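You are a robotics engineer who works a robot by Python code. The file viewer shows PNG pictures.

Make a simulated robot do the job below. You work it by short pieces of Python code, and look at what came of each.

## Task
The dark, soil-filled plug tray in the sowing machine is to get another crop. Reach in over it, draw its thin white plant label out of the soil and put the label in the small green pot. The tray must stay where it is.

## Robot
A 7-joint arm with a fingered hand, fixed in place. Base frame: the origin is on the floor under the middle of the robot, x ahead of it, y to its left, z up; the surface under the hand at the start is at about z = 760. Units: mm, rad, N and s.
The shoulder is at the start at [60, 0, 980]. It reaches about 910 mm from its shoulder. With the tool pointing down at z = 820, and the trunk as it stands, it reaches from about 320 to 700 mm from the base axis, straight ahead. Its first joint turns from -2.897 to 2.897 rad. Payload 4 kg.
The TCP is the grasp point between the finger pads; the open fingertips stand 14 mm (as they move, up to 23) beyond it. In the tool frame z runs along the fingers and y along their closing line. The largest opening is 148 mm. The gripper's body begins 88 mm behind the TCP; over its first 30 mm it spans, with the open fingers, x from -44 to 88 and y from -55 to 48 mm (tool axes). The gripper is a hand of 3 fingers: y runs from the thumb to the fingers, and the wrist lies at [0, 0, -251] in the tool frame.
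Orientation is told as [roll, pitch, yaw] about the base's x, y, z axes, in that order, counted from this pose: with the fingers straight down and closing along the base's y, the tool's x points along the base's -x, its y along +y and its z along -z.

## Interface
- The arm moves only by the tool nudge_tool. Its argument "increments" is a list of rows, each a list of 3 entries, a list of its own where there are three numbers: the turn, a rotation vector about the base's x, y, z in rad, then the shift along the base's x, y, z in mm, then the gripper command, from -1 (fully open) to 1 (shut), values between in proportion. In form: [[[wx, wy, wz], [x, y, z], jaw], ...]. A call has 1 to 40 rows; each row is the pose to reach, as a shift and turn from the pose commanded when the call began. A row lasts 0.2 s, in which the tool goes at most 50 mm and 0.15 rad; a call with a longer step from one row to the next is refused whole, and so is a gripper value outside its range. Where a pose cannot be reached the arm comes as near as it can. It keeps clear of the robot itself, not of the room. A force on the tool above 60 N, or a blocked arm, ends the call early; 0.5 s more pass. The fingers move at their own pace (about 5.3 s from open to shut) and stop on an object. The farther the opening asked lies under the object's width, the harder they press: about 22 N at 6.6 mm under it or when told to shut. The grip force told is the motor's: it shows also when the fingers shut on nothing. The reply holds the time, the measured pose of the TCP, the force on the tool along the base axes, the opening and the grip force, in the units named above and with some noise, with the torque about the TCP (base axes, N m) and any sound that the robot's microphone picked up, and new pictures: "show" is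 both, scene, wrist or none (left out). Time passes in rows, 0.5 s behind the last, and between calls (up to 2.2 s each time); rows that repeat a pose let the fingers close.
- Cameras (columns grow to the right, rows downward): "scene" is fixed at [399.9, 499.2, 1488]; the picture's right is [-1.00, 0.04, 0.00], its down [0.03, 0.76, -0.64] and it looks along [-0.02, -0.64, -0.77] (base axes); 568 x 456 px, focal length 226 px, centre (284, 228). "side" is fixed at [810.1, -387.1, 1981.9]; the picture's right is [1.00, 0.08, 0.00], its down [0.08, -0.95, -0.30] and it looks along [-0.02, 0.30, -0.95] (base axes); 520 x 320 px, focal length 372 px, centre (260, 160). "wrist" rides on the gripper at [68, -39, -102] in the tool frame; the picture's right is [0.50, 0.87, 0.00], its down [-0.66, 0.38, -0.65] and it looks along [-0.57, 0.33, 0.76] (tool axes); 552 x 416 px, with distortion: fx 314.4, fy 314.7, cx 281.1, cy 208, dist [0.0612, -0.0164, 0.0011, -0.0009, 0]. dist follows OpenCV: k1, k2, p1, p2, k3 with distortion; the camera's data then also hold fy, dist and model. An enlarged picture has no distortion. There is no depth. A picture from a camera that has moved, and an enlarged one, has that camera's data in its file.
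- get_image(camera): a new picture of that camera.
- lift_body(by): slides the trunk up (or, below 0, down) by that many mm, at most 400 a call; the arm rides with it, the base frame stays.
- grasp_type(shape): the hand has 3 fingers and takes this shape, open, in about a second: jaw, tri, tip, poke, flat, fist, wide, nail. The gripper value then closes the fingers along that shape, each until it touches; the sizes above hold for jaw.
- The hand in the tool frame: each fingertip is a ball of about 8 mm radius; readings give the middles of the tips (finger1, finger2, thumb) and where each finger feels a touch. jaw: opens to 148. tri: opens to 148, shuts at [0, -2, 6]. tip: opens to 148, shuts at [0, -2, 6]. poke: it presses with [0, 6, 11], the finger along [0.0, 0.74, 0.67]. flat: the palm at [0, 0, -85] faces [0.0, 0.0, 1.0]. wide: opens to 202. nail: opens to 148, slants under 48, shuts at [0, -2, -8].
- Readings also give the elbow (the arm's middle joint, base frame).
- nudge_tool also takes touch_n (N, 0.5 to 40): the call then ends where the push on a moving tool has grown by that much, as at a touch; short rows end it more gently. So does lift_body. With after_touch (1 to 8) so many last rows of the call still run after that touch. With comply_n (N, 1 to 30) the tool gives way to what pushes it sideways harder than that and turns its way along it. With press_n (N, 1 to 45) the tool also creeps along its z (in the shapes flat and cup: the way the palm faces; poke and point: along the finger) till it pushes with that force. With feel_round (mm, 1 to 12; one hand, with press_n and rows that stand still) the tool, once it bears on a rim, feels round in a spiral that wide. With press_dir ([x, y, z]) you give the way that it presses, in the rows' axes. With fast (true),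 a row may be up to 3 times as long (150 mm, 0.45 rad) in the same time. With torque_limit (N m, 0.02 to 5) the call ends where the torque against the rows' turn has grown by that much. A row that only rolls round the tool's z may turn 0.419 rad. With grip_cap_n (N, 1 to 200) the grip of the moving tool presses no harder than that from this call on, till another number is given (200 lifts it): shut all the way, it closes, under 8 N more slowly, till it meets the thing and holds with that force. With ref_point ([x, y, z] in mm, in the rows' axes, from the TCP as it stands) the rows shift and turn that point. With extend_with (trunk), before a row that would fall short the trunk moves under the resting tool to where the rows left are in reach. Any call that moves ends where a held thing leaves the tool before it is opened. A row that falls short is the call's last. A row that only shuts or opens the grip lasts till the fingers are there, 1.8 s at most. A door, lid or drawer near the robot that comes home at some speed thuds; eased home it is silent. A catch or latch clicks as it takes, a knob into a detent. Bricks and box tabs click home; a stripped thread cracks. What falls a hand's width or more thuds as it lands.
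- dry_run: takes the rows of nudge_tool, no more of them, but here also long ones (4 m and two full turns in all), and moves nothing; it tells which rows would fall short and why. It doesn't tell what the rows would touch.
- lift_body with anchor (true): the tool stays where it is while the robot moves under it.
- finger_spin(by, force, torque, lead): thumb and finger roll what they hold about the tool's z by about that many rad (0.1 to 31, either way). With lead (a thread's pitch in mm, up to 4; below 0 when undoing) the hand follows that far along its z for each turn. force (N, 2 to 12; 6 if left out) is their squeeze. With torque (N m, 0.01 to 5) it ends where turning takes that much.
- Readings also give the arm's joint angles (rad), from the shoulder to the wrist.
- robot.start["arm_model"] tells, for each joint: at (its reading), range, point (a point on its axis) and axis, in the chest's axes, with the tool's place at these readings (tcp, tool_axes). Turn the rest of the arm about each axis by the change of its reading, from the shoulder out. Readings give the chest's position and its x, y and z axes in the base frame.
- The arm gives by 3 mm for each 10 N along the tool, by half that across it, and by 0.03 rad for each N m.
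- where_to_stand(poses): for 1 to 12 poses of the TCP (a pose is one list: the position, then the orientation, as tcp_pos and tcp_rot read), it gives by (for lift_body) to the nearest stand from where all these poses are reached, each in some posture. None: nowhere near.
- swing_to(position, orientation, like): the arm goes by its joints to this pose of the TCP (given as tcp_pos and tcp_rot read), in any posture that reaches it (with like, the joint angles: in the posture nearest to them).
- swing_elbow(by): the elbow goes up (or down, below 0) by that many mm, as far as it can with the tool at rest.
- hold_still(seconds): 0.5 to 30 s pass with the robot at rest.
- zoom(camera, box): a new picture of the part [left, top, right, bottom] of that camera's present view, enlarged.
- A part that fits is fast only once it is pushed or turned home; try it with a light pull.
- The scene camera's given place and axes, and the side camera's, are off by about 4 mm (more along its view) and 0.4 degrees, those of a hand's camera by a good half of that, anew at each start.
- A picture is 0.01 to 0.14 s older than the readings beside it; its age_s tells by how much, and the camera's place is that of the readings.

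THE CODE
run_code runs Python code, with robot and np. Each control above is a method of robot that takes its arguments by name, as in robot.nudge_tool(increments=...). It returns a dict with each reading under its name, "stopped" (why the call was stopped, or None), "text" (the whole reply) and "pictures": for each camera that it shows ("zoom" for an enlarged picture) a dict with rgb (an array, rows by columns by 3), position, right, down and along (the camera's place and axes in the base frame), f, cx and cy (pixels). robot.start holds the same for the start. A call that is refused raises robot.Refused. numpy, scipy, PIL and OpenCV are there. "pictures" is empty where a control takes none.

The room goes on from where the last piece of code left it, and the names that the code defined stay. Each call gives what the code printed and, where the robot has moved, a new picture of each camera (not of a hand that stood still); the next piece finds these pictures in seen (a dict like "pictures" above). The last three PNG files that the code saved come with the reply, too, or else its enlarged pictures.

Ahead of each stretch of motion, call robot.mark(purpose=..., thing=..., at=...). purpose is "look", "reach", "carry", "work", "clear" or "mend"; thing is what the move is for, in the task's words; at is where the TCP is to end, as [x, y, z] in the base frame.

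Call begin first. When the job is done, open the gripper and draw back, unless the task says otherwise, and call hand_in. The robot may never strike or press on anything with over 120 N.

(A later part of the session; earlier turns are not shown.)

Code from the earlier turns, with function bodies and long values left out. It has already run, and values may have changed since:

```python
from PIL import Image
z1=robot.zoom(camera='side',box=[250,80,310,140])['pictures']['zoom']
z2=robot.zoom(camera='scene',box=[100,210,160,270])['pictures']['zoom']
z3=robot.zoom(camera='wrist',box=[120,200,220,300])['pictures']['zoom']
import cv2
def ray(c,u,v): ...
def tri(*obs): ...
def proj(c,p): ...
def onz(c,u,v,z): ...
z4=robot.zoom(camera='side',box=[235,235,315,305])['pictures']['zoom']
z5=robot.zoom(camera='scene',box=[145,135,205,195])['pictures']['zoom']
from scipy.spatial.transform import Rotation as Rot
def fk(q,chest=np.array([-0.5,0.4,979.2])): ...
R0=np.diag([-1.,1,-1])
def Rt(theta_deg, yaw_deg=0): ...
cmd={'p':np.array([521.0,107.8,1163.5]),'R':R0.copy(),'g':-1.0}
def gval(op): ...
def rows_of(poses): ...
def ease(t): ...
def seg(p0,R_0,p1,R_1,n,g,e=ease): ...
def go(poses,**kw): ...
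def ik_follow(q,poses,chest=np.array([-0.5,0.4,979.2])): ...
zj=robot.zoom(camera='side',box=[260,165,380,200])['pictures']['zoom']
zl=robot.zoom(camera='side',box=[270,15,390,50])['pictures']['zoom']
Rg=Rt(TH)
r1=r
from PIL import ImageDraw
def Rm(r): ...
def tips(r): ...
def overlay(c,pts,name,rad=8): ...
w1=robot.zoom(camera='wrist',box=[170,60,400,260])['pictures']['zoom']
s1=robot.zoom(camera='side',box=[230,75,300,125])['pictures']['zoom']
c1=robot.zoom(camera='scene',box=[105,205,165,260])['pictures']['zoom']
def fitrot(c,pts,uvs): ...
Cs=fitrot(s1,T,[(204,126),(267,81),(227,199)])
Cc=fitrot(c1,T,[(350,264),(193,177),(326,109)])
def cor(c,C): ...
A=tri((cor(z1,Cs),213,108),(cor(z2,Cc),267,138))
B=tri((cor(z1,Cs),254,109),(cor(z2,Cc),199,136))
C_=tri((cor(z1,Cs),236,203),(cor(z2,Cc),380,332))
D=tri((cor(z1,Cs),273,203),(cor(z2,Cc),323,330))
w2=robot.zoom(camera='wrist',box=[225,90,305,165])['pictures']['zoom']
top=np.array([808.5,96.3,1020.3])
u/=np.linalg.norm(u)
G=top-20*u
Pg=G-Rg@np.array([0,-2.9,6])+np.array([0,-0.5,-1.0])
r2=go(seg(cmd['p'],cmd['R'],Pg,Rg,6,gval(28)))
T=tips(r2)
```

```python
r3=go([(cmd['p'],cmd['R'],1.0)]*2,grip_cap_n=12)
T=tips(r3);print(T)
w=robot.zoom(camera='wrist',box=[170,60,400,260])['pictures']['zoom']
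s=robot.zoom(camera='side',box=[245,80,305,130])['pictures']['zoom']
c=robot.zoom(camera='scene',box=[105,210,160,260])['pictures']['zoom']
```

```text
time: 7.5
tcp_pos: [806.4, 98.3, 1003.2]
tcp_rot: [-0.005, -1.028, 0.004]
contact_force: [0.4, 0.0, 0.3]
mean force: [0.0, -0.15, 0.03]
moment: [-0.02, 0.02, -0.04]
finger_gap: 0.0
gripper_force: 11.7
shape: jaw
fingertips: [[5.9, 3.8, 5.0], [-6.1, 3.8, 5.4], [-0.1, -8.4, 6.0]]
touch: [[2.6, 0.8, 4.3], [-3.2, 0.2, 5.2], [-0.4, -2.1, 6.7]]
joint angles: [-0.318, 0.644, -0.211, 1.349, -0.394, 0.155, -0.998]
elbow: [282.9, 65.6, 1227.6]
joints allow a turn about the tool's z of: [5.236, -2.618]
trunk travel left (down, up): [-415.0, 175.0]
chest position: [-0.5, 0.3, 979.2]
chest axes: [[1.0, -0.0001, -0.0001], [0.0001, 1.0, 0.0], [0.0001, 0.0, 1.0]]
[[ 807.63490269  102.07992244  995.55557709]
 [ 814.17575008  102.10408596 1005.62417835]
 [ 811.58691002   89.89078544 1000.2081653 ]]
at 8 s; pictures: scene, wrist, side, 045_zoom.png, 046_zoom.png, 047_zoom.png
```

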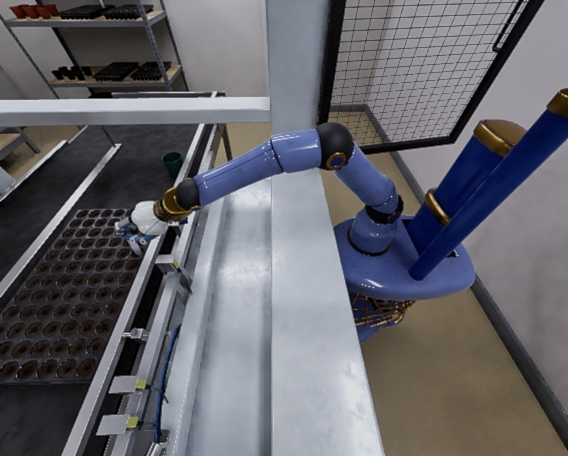

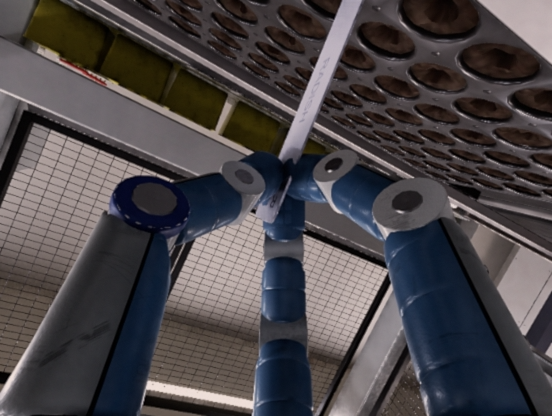

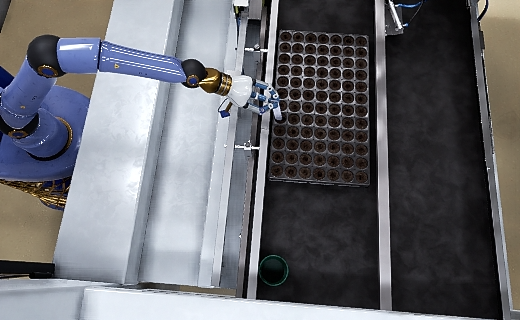

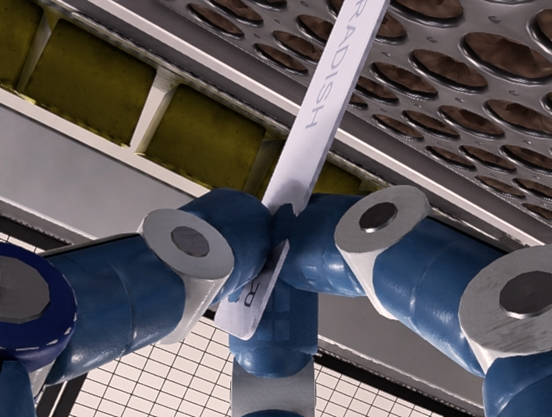

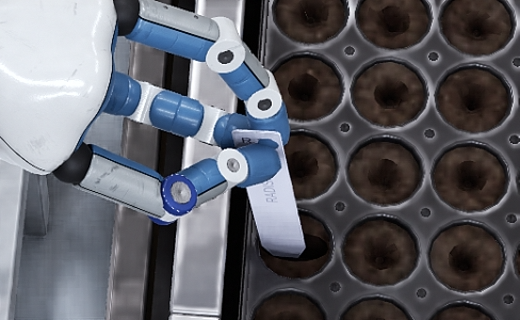

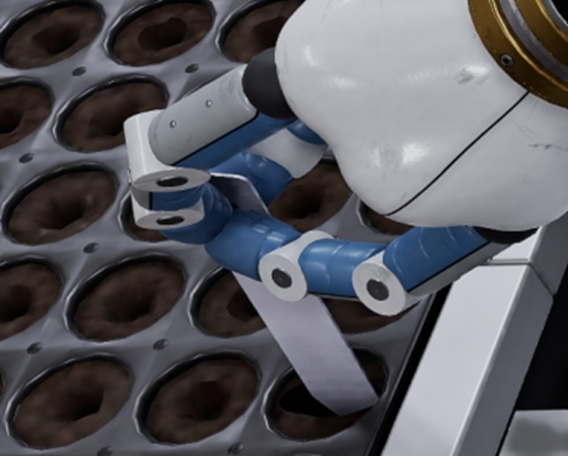

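```python
Pout=cmd['p']+45*u
robot.mark(purpose='work',thing='white plant label',at=Pout.round().tolist())
r4=go(seg(cmd['p'],cmd['R'],Pout,Rg,8,1.0))
w=robot.zoom(camera='wrist',box=[170,60,400,260])['pictures']['zoom']
s=robot.zoom(camera='side',box=[245,75,305,130])['pictures']['zoom']
c=robot.zoom(camera='scene',box=[100,195,165,260])['pictures']['zoom']
```

```text
time: 9.3
tcp_pos: [800.5, 98.1, 1047.3]
tcp_rot: [-0.003, -1.028, 0.004]
contact_force: [0.2, 0.6, -0.1]
moment: [-0.01, -0.01, -0.05]
finger_gap: 0.3
gripper_force: 12.4
shape: jaw
fingertips: [[6.3, 5.2, 5.1], [-6.1, 3.8, 5.4], [0.4, -7.3, 5.9]]
touch: [[3.0, 2.1, 4.7], [-2.8, 0.6, 5.2], [-0.3, -2.0, 6.4]]
joint angles: [-0.267, 0.585, -0.129, 1.3, -0.387, 0.262, -1.054]
elbow: [268.9, 54.7, 1240.3]
joints allow a turn about the tool's z of: [5.236, -2.443]
trunk travel left (down, up): [-415.0, 175.0]
chest position: [-0.5, 0.4, 979.2]
chest axes: [[1.0, 0.0, -0.0001], [0.0, 1.0, -0.0001], [0.0001, 0.0001, 1.0]]
heard: pop
at 9 s; pictures: scene, wrist, side, 050_zoom.png, 051_zoom.png, 052_zoom.png
```

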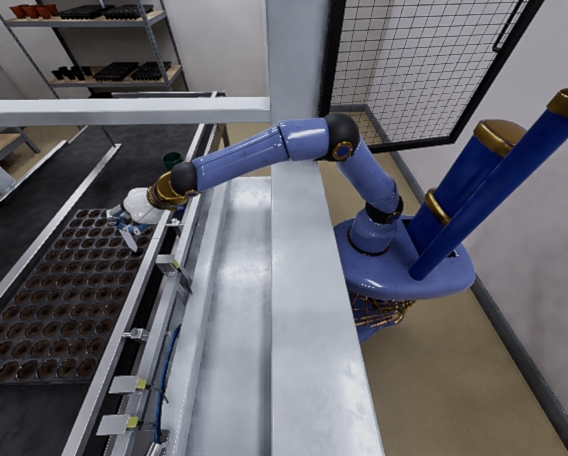

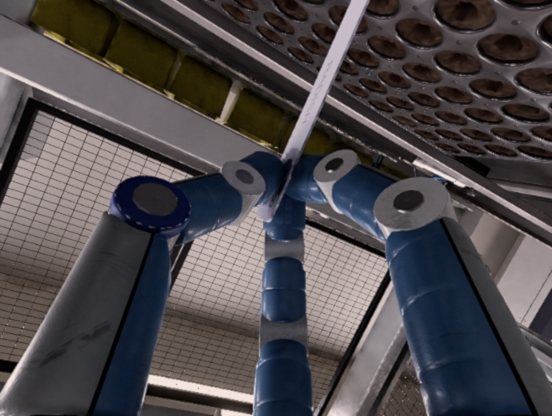

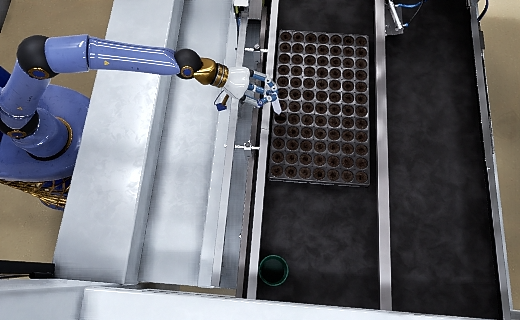

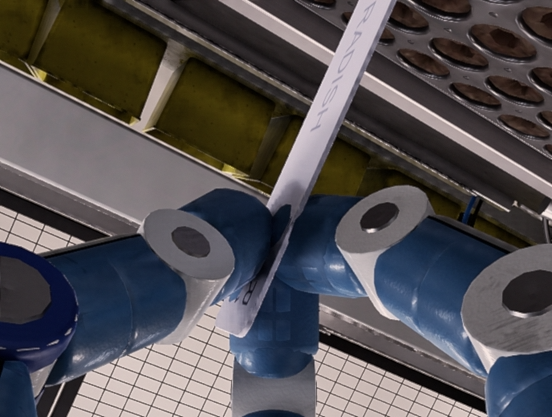

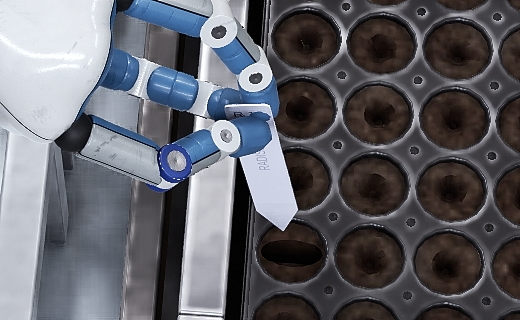

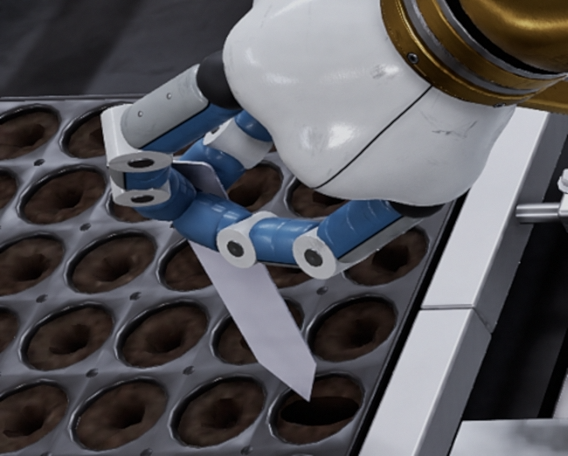

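```python
tip=tri((cor(s,Cs),282,231),(cor(c,Cc),309,402));print('tip',tip)
print('shoulders',tri((cor(s,Cs),298,209),(cor(c,Cc),258,361)),tri((cor(s,Cs),256,208),(cor(c,Cc),316,365)))
print('top',tri((cor(s,Cs),224,105),(cor(c,Cc),209,162)))
tip_t=Rm(r4).T@(tip[0]-np.array(r4['tcp_pos']));print('tip in tool',tip_t)
ps_=robot.zoom(camera='side',box=[245,245,305,305])['pictures']['zoom']
pc_=robot.zoom(camera='scene',box=[100,85,200,185])['pictures']['zoom']
pot=tri((cor(z4,Cs),254,162),(cor(z5,Cc),260,170));print('pot',pot)
# overlay a model of the pot on the start pictures
def circ(c,cen,rad,d,col):
    P=[tuple(proj(c,np.array(cen)+rad*np.array([np.cos(a),np.sin(a),0]))) for a in np.linspace(0,2*np.pi,60)]
    d.line(P,fill=col)
ims=[]
for cam in (cor(z4,Cs),cor(z5,Cc)):
    im=Image.fromarray((255*(cam['rgb']/255.)**0.5).astype(np.uint8));d=ImageDraw.Draw(im)
    circ(cam,pot[0],40,d,(255,0,0));circ(cam,pot[0]-[0,0,90],30,d,(255,255,0));ims.append(im)
o=Image.new('RGB',(1090,456));o.paste(ims[0],(0,0));o.paste(ims[1],(520,0));o.save('pot.png')
Image.fromarray((255*(ps_['rgb']/255.)**0.6).astype(np.uint8)).save('ps.png');Image.fromarray(pc_['rgb']).save('pc.png')
```

```text
tip (array([824. , 101.9, 913.9]), [0.4, 0.4])
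shoulders (array([830.9, 101.3, 943.7]), [0.7, 0.7]) (array([808.8, 101.7, 940.3]), [0.7, 0.7])
top (array([ 790.3,   97.4, 1060.6]), [0.4, 0.4])
tip in tool [102.079837     3.97307448  89.02904895]
pot (array([ 839.2, -367. ,  935.9]), [1.9, 1.9])
at 9 s; pictures: pot.png, ps.png, pc.png
```

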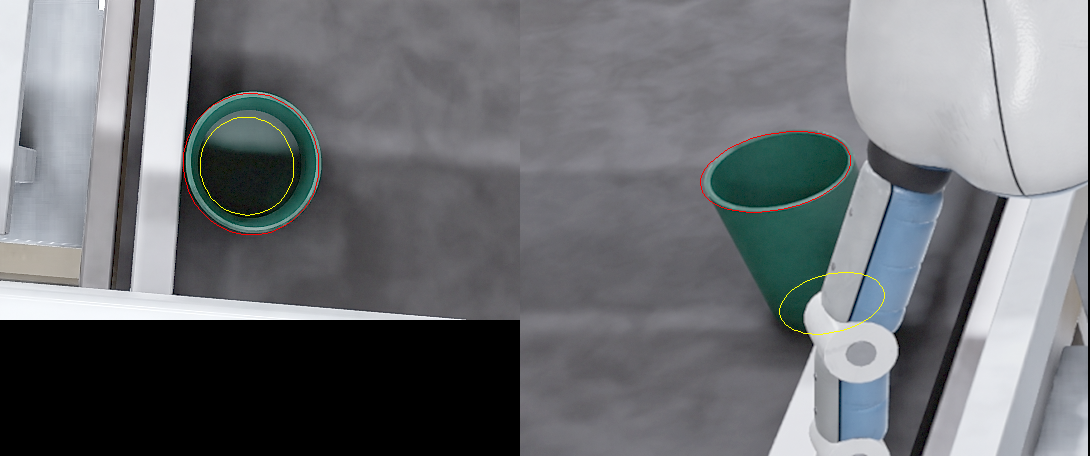

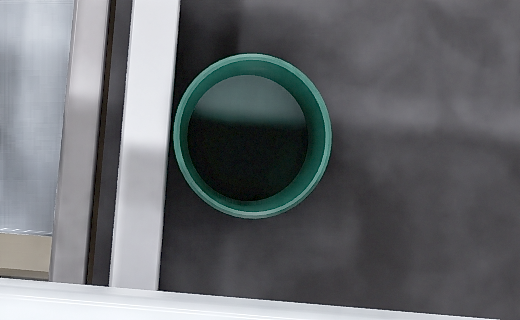

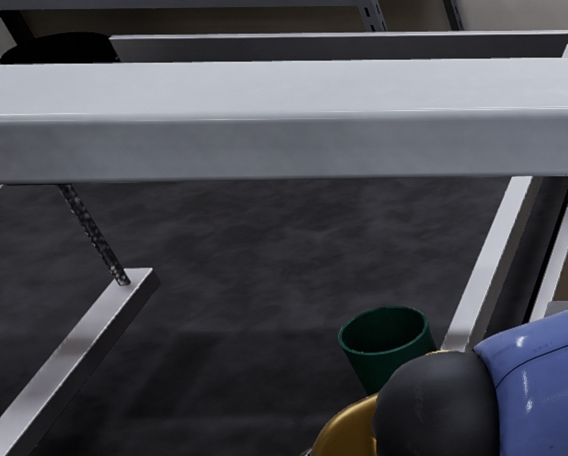

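```python
print('beam lower edge',tri((cor(ps_,Cs),254,292),(cor(pc_,Cc),330,179)))
Rp=Rt(29,-25)
az=np.array([np.cos(np.radians(-25)),np.sin(np.radians(-25)),0])
potc=pot[0].copy()
tip_above=np.array([potc[0],potc[1],960])-6*az
Pa=tip_above-Rp@tip_t
print(Pa)
robot.mark(purpose='carry',thing='white plant label to the small green pot',at=Pa.round().tolist())
rl=robot.lift_body(by=70);print(rl['text'])
cmd['p']=cmd['p']+np.array([0,0,70.])
path=seg(cmd['p'],cmd['R'],Pa,Rp,17,1.0)
dr=robot.dry_run(increments=rows_of(path));print(dr['text'])
if rl['stopped'] is None and 'every row is in reach' in dr['text'] and np.linalg.norm(np.array(rl['tcp_pos'])-cmd['p'])<4:
    r5=go(path)
    s=robot.zoom(camera='side',box=[225,235,310,305])['pictures']['zoom']
    c=robot.zoom(camera='scene',box=[140,105,220,185])['pictures']['zoom']
```

```text
beam lower edge (array([ 850.5, -430.4, 1050.1]), [8.8, 8.8])
[ 806.36451532 -356.07236468 1092.44317656]
time: 10.7
tcp_pos: [800.4, 97.5, 1117.5]
tcp_rot: [-0.003, -1.028, 0.004]
contact_force: [0.3, 0.0, -0.5]
moment: [0.02, 0.0, -0.05]
finger_gap: 0.3
gripper_force: 12.2
shape: jaw
fingertips: [[6.3, 5.2, 5.1], [-6.1, 3.8, 5.4], [0.4, -7.3, 5.9]]
touch: [[2.6, 2.7, 4.0], [-2.6, 0.8, 5.0], [-0.5, -1.8, 5.9]]
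joint angles: [-0.276, 0.585, -0.145, 1.302, -0.361, 0.26, -1.073]
elbow: [270.3, 54.2, 1311.8]
trunk travel left (down, up): [-485.0, 105.0]
chest position: [-0.2, 0.6, 1049.7]
chest axes: [[1.0, 0.0, -0.0001], [0.0, 1.0, -0.0001], [0.0001, 0.0001, 1.0]]
every row is in reach
fingertips at the last pose, as now bent (base frame): [[810.0, -352.0, 1086.0], [815.0, -355.0, 1096.0], [808.0, -365.0, 1091.0]]
time: 14.6
tcp_pos: [806.8, -356.2, 1092.9]
tcp_rot: [0.002, -1.062, -0.437]
contact_force: [-1.1, 0.7, 0.0]
moment: [0.0, -0.01, 0.01]
finger_gap: 0.3
gripper_force: 12.6
shape: jaw
fingertips: [[6.3, 5.2, 5.1], [-6.1, 3.8, 5.4], [0.4, -7.3, 5.9]]
touch: [-, [-3.0, 0.8, 4.9], [0.7, -1.7, 5.3]]
joint angles: [0.532, 0.888, 0.197, 0.86, -0.295, 0.346, -1.41]
elbow: [308.8, -137.3, 1231.3]
joints allow a turn about the tool's z of: [5.236, -1.92]
trunk travel left (down, up): [-485.0, 105.0]
chest position: [-0.1, 0.6, 1049.7]
chest axes: [[1.0, 0.0, -0.0002], [0.0, 1.0, -0.0001], [0.0002, 0.0001, 1.0]]
at 15 s; pictures: scene, wrist, side, 059_zoom.png, 060_zoom.png
```

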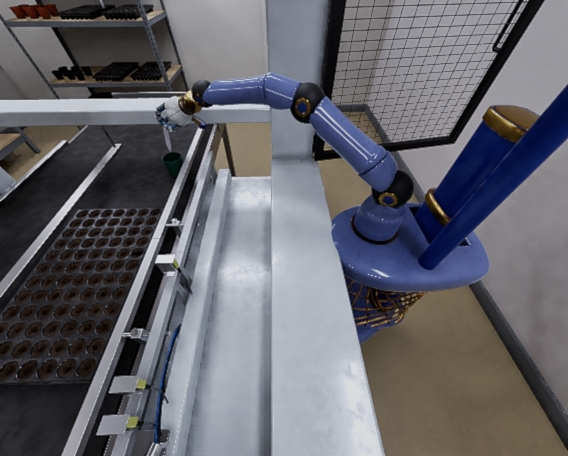

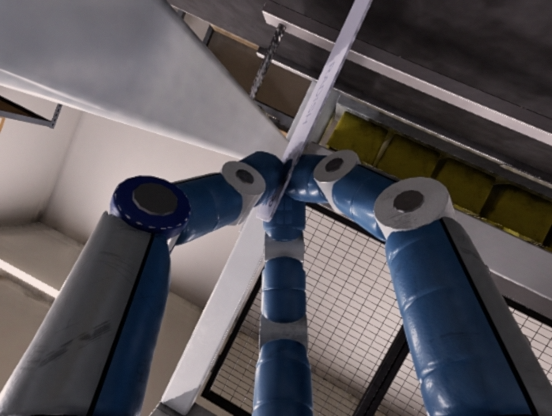

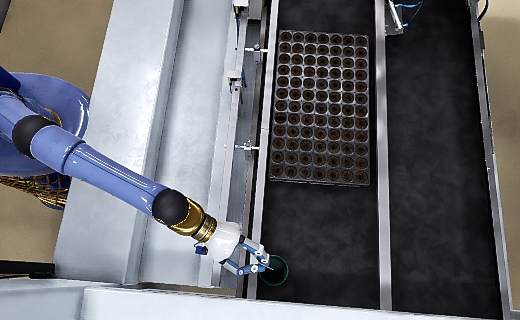

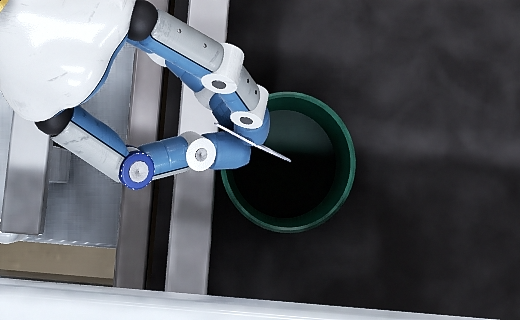

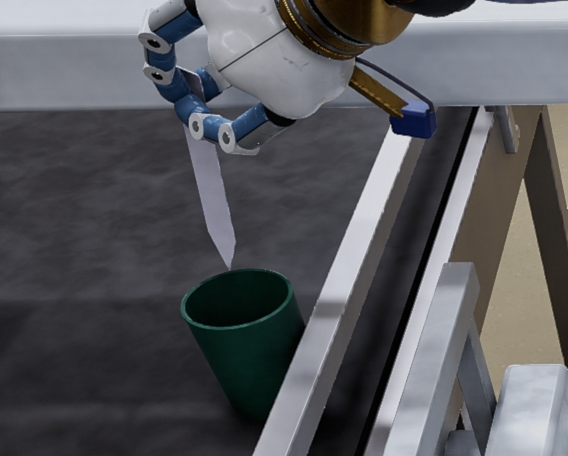

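```python
print('tip',tri((cor(s,Cs),283,159),(cor(c,Cc),229,270)), np.array(r5['tcp_pos'])+Rm(r5)@tip_t)
print('rim',tri((cor(s,Cs),288,162),(cor(c,Cc),237,298)))
print('bar end',tri((cor(s,Cs),41,233),(cor(c,Cc),444,263)))
s2=robot.zoom(camera='side',box=[185,225,245,275])['pictures']['zoom']
cz=robot.zoom(camera='scene',box=[152,145,192,185])['pictures']['zoom']
cam=cor(cz,Cc)
im=Image.fromarray((255*(cam['rgb']/255.)**0.5).astype(np.uint8));d=ImageDraw.Draw(im)
circ(cam,pot[0]-[2,0,0],40,d,(255,0,0));circ(cam,pot[0]-[2,0,90],34,d,(255,255,0));im.save('pot.png')
Image.fromarray(s2['rgb']).save('s2.png')
```

```text
tip (array([ 835.6, -365.9,  960.3]), [1.5, 1.5]) [ 833.94277229 -364.29726638  960.38602266]
rim (array([ 839.1, -366.9,  936.4]), [1.7, 1.7])
bar end (array([ 697. , -418.6,  931.3]), [2.6, 2.6])
at 15 s; pictures: pot.png, s2.png
```

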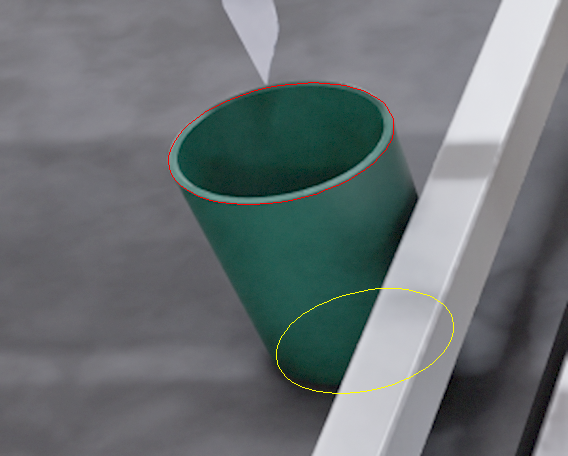

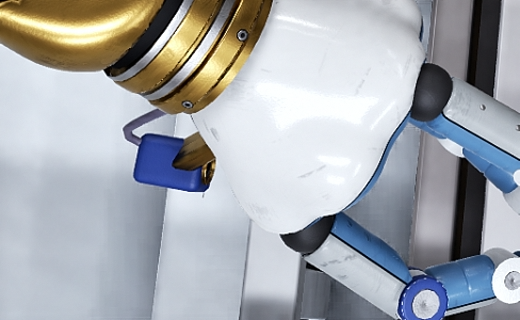

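```python
tip_in=np.array([potc[0]-1.5,potc[1]+1,852.5])+3*az
Pin=tip_in-Rp@tip_t
robot.mark(purpose='carry',thing='white plant label into the small green pot',at=Pin.round().tolist())
r6=go(seg(cmd['p'],cmd['R'],Pin,Rp,10,1.0))
s=robot.zoom(camera='side',box=[225,235,310,305])['pictures']['zoom']
c=robot.zoom(camera='scene',box=[145,115,220,190])['pictures']['zoom']
```

```text
time: 17.0
tcp_pos: [812.9, -357.9, 986.5]
tcp_rot: [0.003, -1.065, -0.436]
contact_force: [-0.7, -1.0, 3.2]
moment: [-0.01, -0.01, -0.03]
finger_gap: 0.3
gripper_force: 12.0
shape: jaw
fingertips: [[6.3, 5.2, 5.1], [-6.1, 3.8, 5.4], [0.4, -7.3, 5.9]]
touch: [-, [-2.9, 1.8, 5.0], [0.0, -1.5, 6.0]]
joint angles: [0.492, 1.0, 0.096, 0.972, -0.316, 0.112, -1.328]
elbow: [331.8, -140.4, 1199.7]
joints allow a turn about the tool's z of: [5.585, -2.443]
trunk travel left (down, up): [-485.0, 105.0]
chest position: [-0.4, 0.6, 1049.7]
chest axes: [[1.0, 0.0, 0.0001], [0.0, 1.0, -0.0001], [-0.0001, 0.0001, 1.0]]
at 17 s; pictures: scene, wrist, side, 065_zoom.png, 066_zoom.png
```

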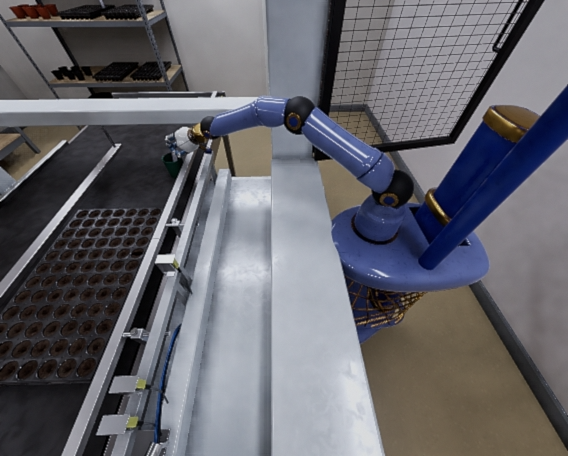

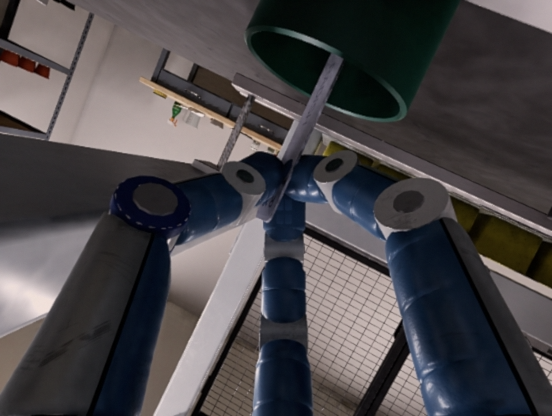

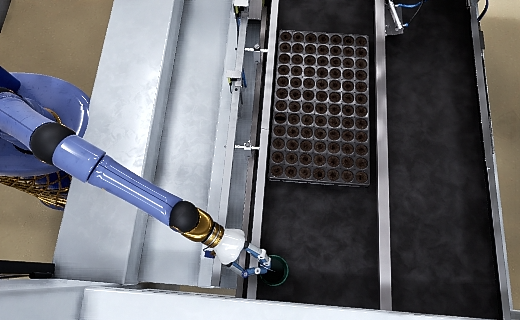

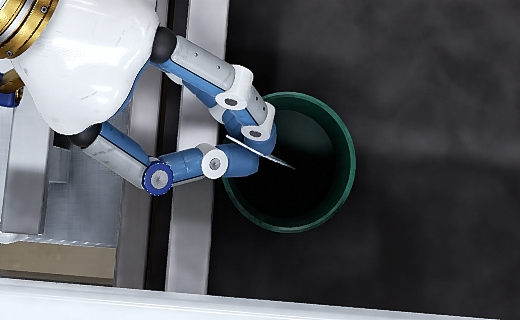

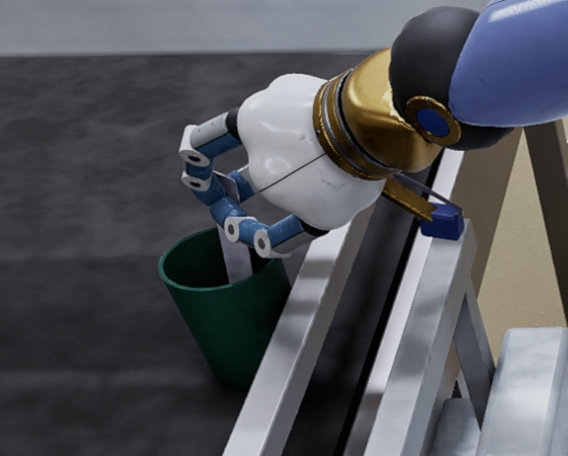

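```python
Pback=cmd['p']-110*az+np.array([0,0,120.])
robot.mark(purpose='clear',thing='white plant label',at=Pback.round().tolist())
r7=go([(cmd['p'],cmd['R'],gval(42))])
s=robot.zoom(camera='side',box=[225,235,310,305])['pictures']['zoom']
c=robot.zoom(camera='scene',box=[145,115,220,190])['pictures']['zoom']
```

```text
time: 18.4
tcp_pos: [813.3, -358.2, 987.0]
tcp_rot: [0.001, -1.063, -0.435]
contact_force: [0.2, -0.2, -0.3]
mean force: [-0.16, 0.15, 1.13]
moment: [0.0, -0.03, -0.03]
finger_gap: 41.8
gripper_force: 0.1
shape: jaw
fingertips: [[24.8, 14.6, 6.0], [-25.1, 13.6, 5.9], [-0.3, -28.9, 5.6]]
joint angles: [0.492, 1.002, 0.096, 0.97, -0.316, 0.113, -1.33]
elbow: [330.3, -139.9, 1198.9]
joints allow a turn about the tool's z of: [5.585, -2.443]
trunk travel left (down, up): [-485.0, 105.0]
chest position: [-0.2, 0.5, 1049.7]
chest axes: [[1.0, 0.0, -0.0001], [0.0, 1.0, 0.0], [0.0001, 0.0, 1.0]]
at 18 s; pictures: scene, wrist, side, 069_zoom.png, 070_zoom.png
```

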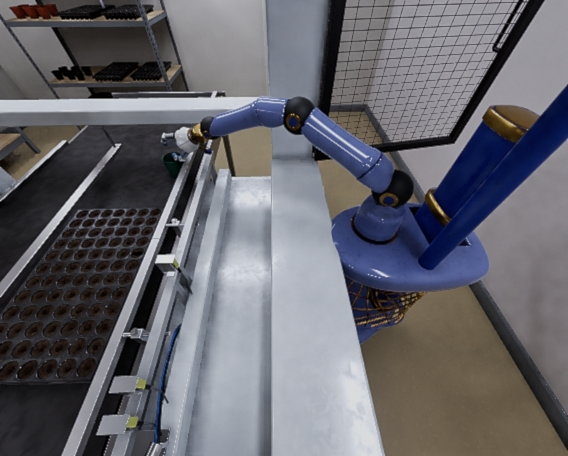

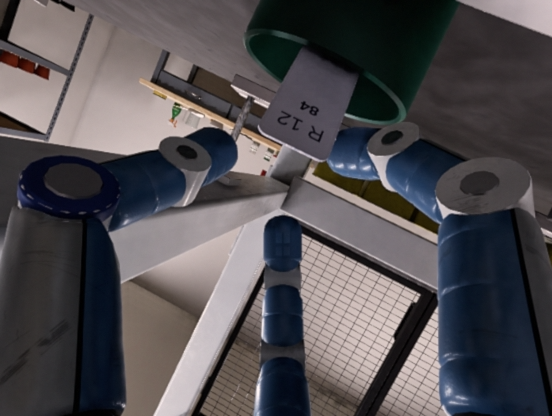

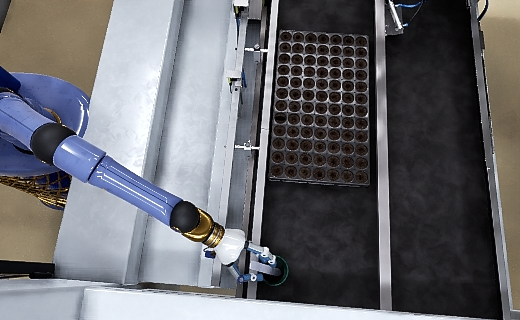

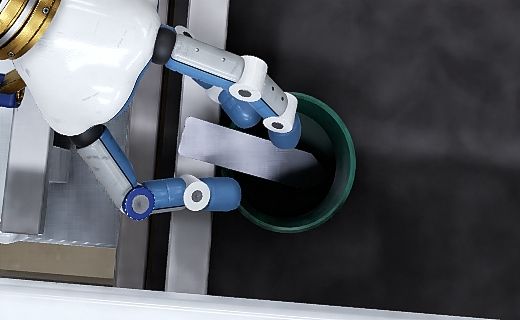

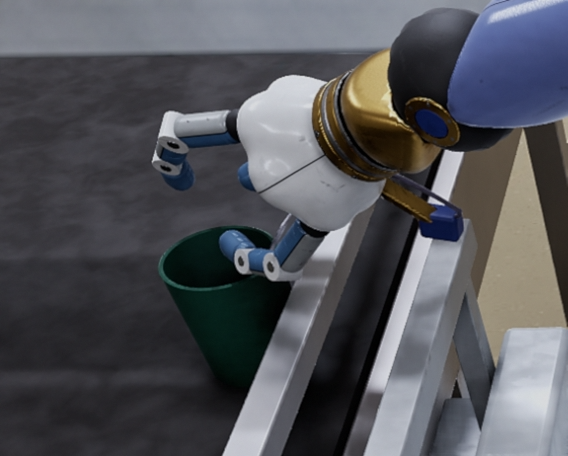

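```python
left=np.array([-az[1],az[0],0])
P0=cmd['p'].copy();P1=P0+np.array([0,0,95.])+5*left;P2=Pback+8*left
path=[]
n=12
for i in range(n):
    t=ease((i+1)/n)
    path.append(((1-t)**2*P0+2*t*(1-t)*P1+t*t*P2,Rp,gval(42 if i<1 else 110)))
robot.mark(purpose='clear',thing='white plant label',at=P2.round().tolist())
r8=go(path)
s=robot.zoom(camera='side',box=[225,235,310,305])['pictures']['zoom']
c=robot.zoom(camera='scene',box=[145,115,220,190])['pictures']['zoom']
t2=robot.zoom(camera='side',box=[260,165,380,200])['pictures']['zoom']
t3=robot.zoom(camera='side',box=[270,15,390,50])['pictures']['zoom']
for a,b in ((zj,t2),(zl,t3)):
    print('tray shift px',cv2.phaseCorrelate(a['rgb'].mean(2),b['rgb'].mean(2)))
Image.fromarray(s['rgb']).save('a.png');Image.fromarray(c['rgb']).save('b.png')
Image.fromarray(np.vstack([np.hstack([zl['rgb'],t3['rgb']]),np.hstack([zj['rgb'],t2['rgb']])])).save('c.png')
```

```text
time: 21.3
tcp_pos: [715.9, -305.8, 1106.0]
tcp_rot: [0.003, -1.064, -0.439]
contact_force: [-0.4, -0.1, -0.1]
moment: [0.0, -0.01, -0.02]
finger_gap: 109.8
gripper_force: 0.0
shape: jaw
fingertips: [[54.4, 32.1, 6.4], [-54.1, 31.7, 6.0], [0.0, -62.7, 6.8]]
joint angles: [0.49, 0.506, 0.077, 1.485, -0.319, 0.093, -1.279]
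elbow: [235.5, -87.8, 1326.3]
joints allow a turn about the tool's z of: [5.76, -2.443]
trunk travel left (down, up): [-485.0, 105.0]
chest position: [-0.2, 0.5, 1049.7]
chest axes: [[1.0, 0.0, -0.0001], [0.0, 1.0, 0.0], [0.0001, 0.0, 1.0]]
tray shift px ((-0.0014667637403817935, -0.003202913292454923), 0.991037219487406)
tray shift px ((0.0035516064919534074, -0.001940386686015927), 0.9979562810916237)
at 21 s; pictures: scene, wrist, side, a.png, b.png, c.png
```

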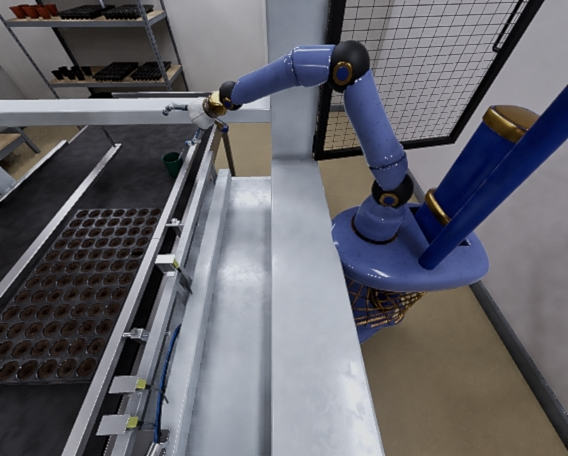

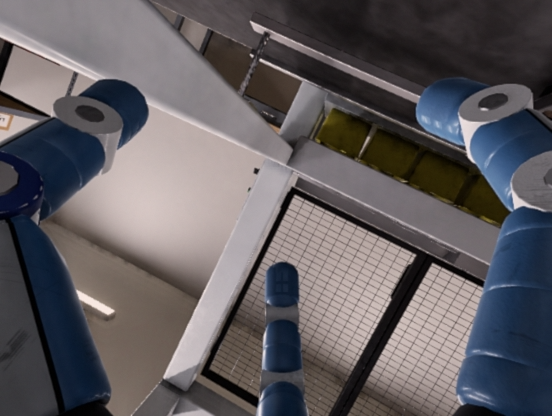

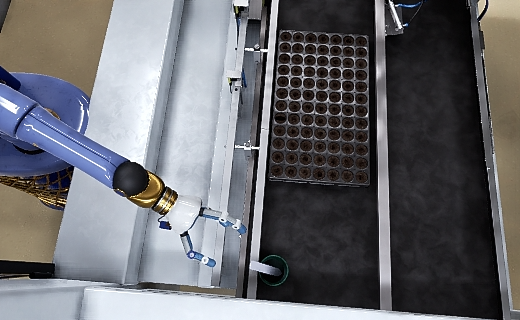

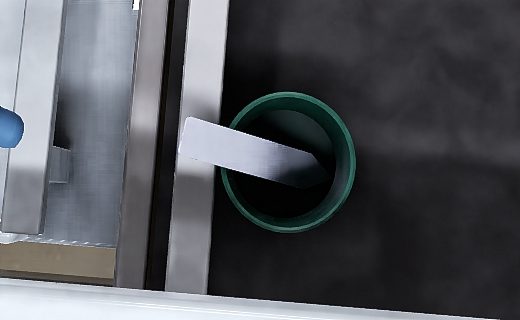

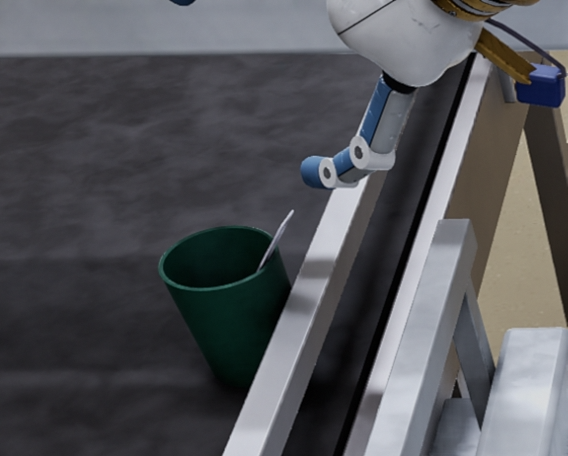

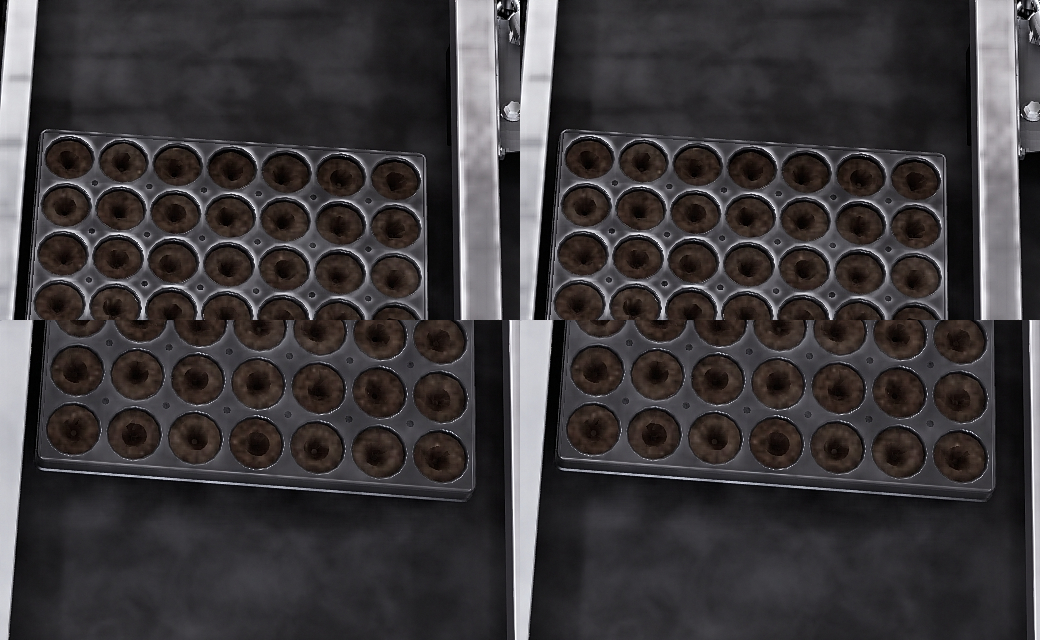

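Request:
hand_in()

```text
Handed in.
```

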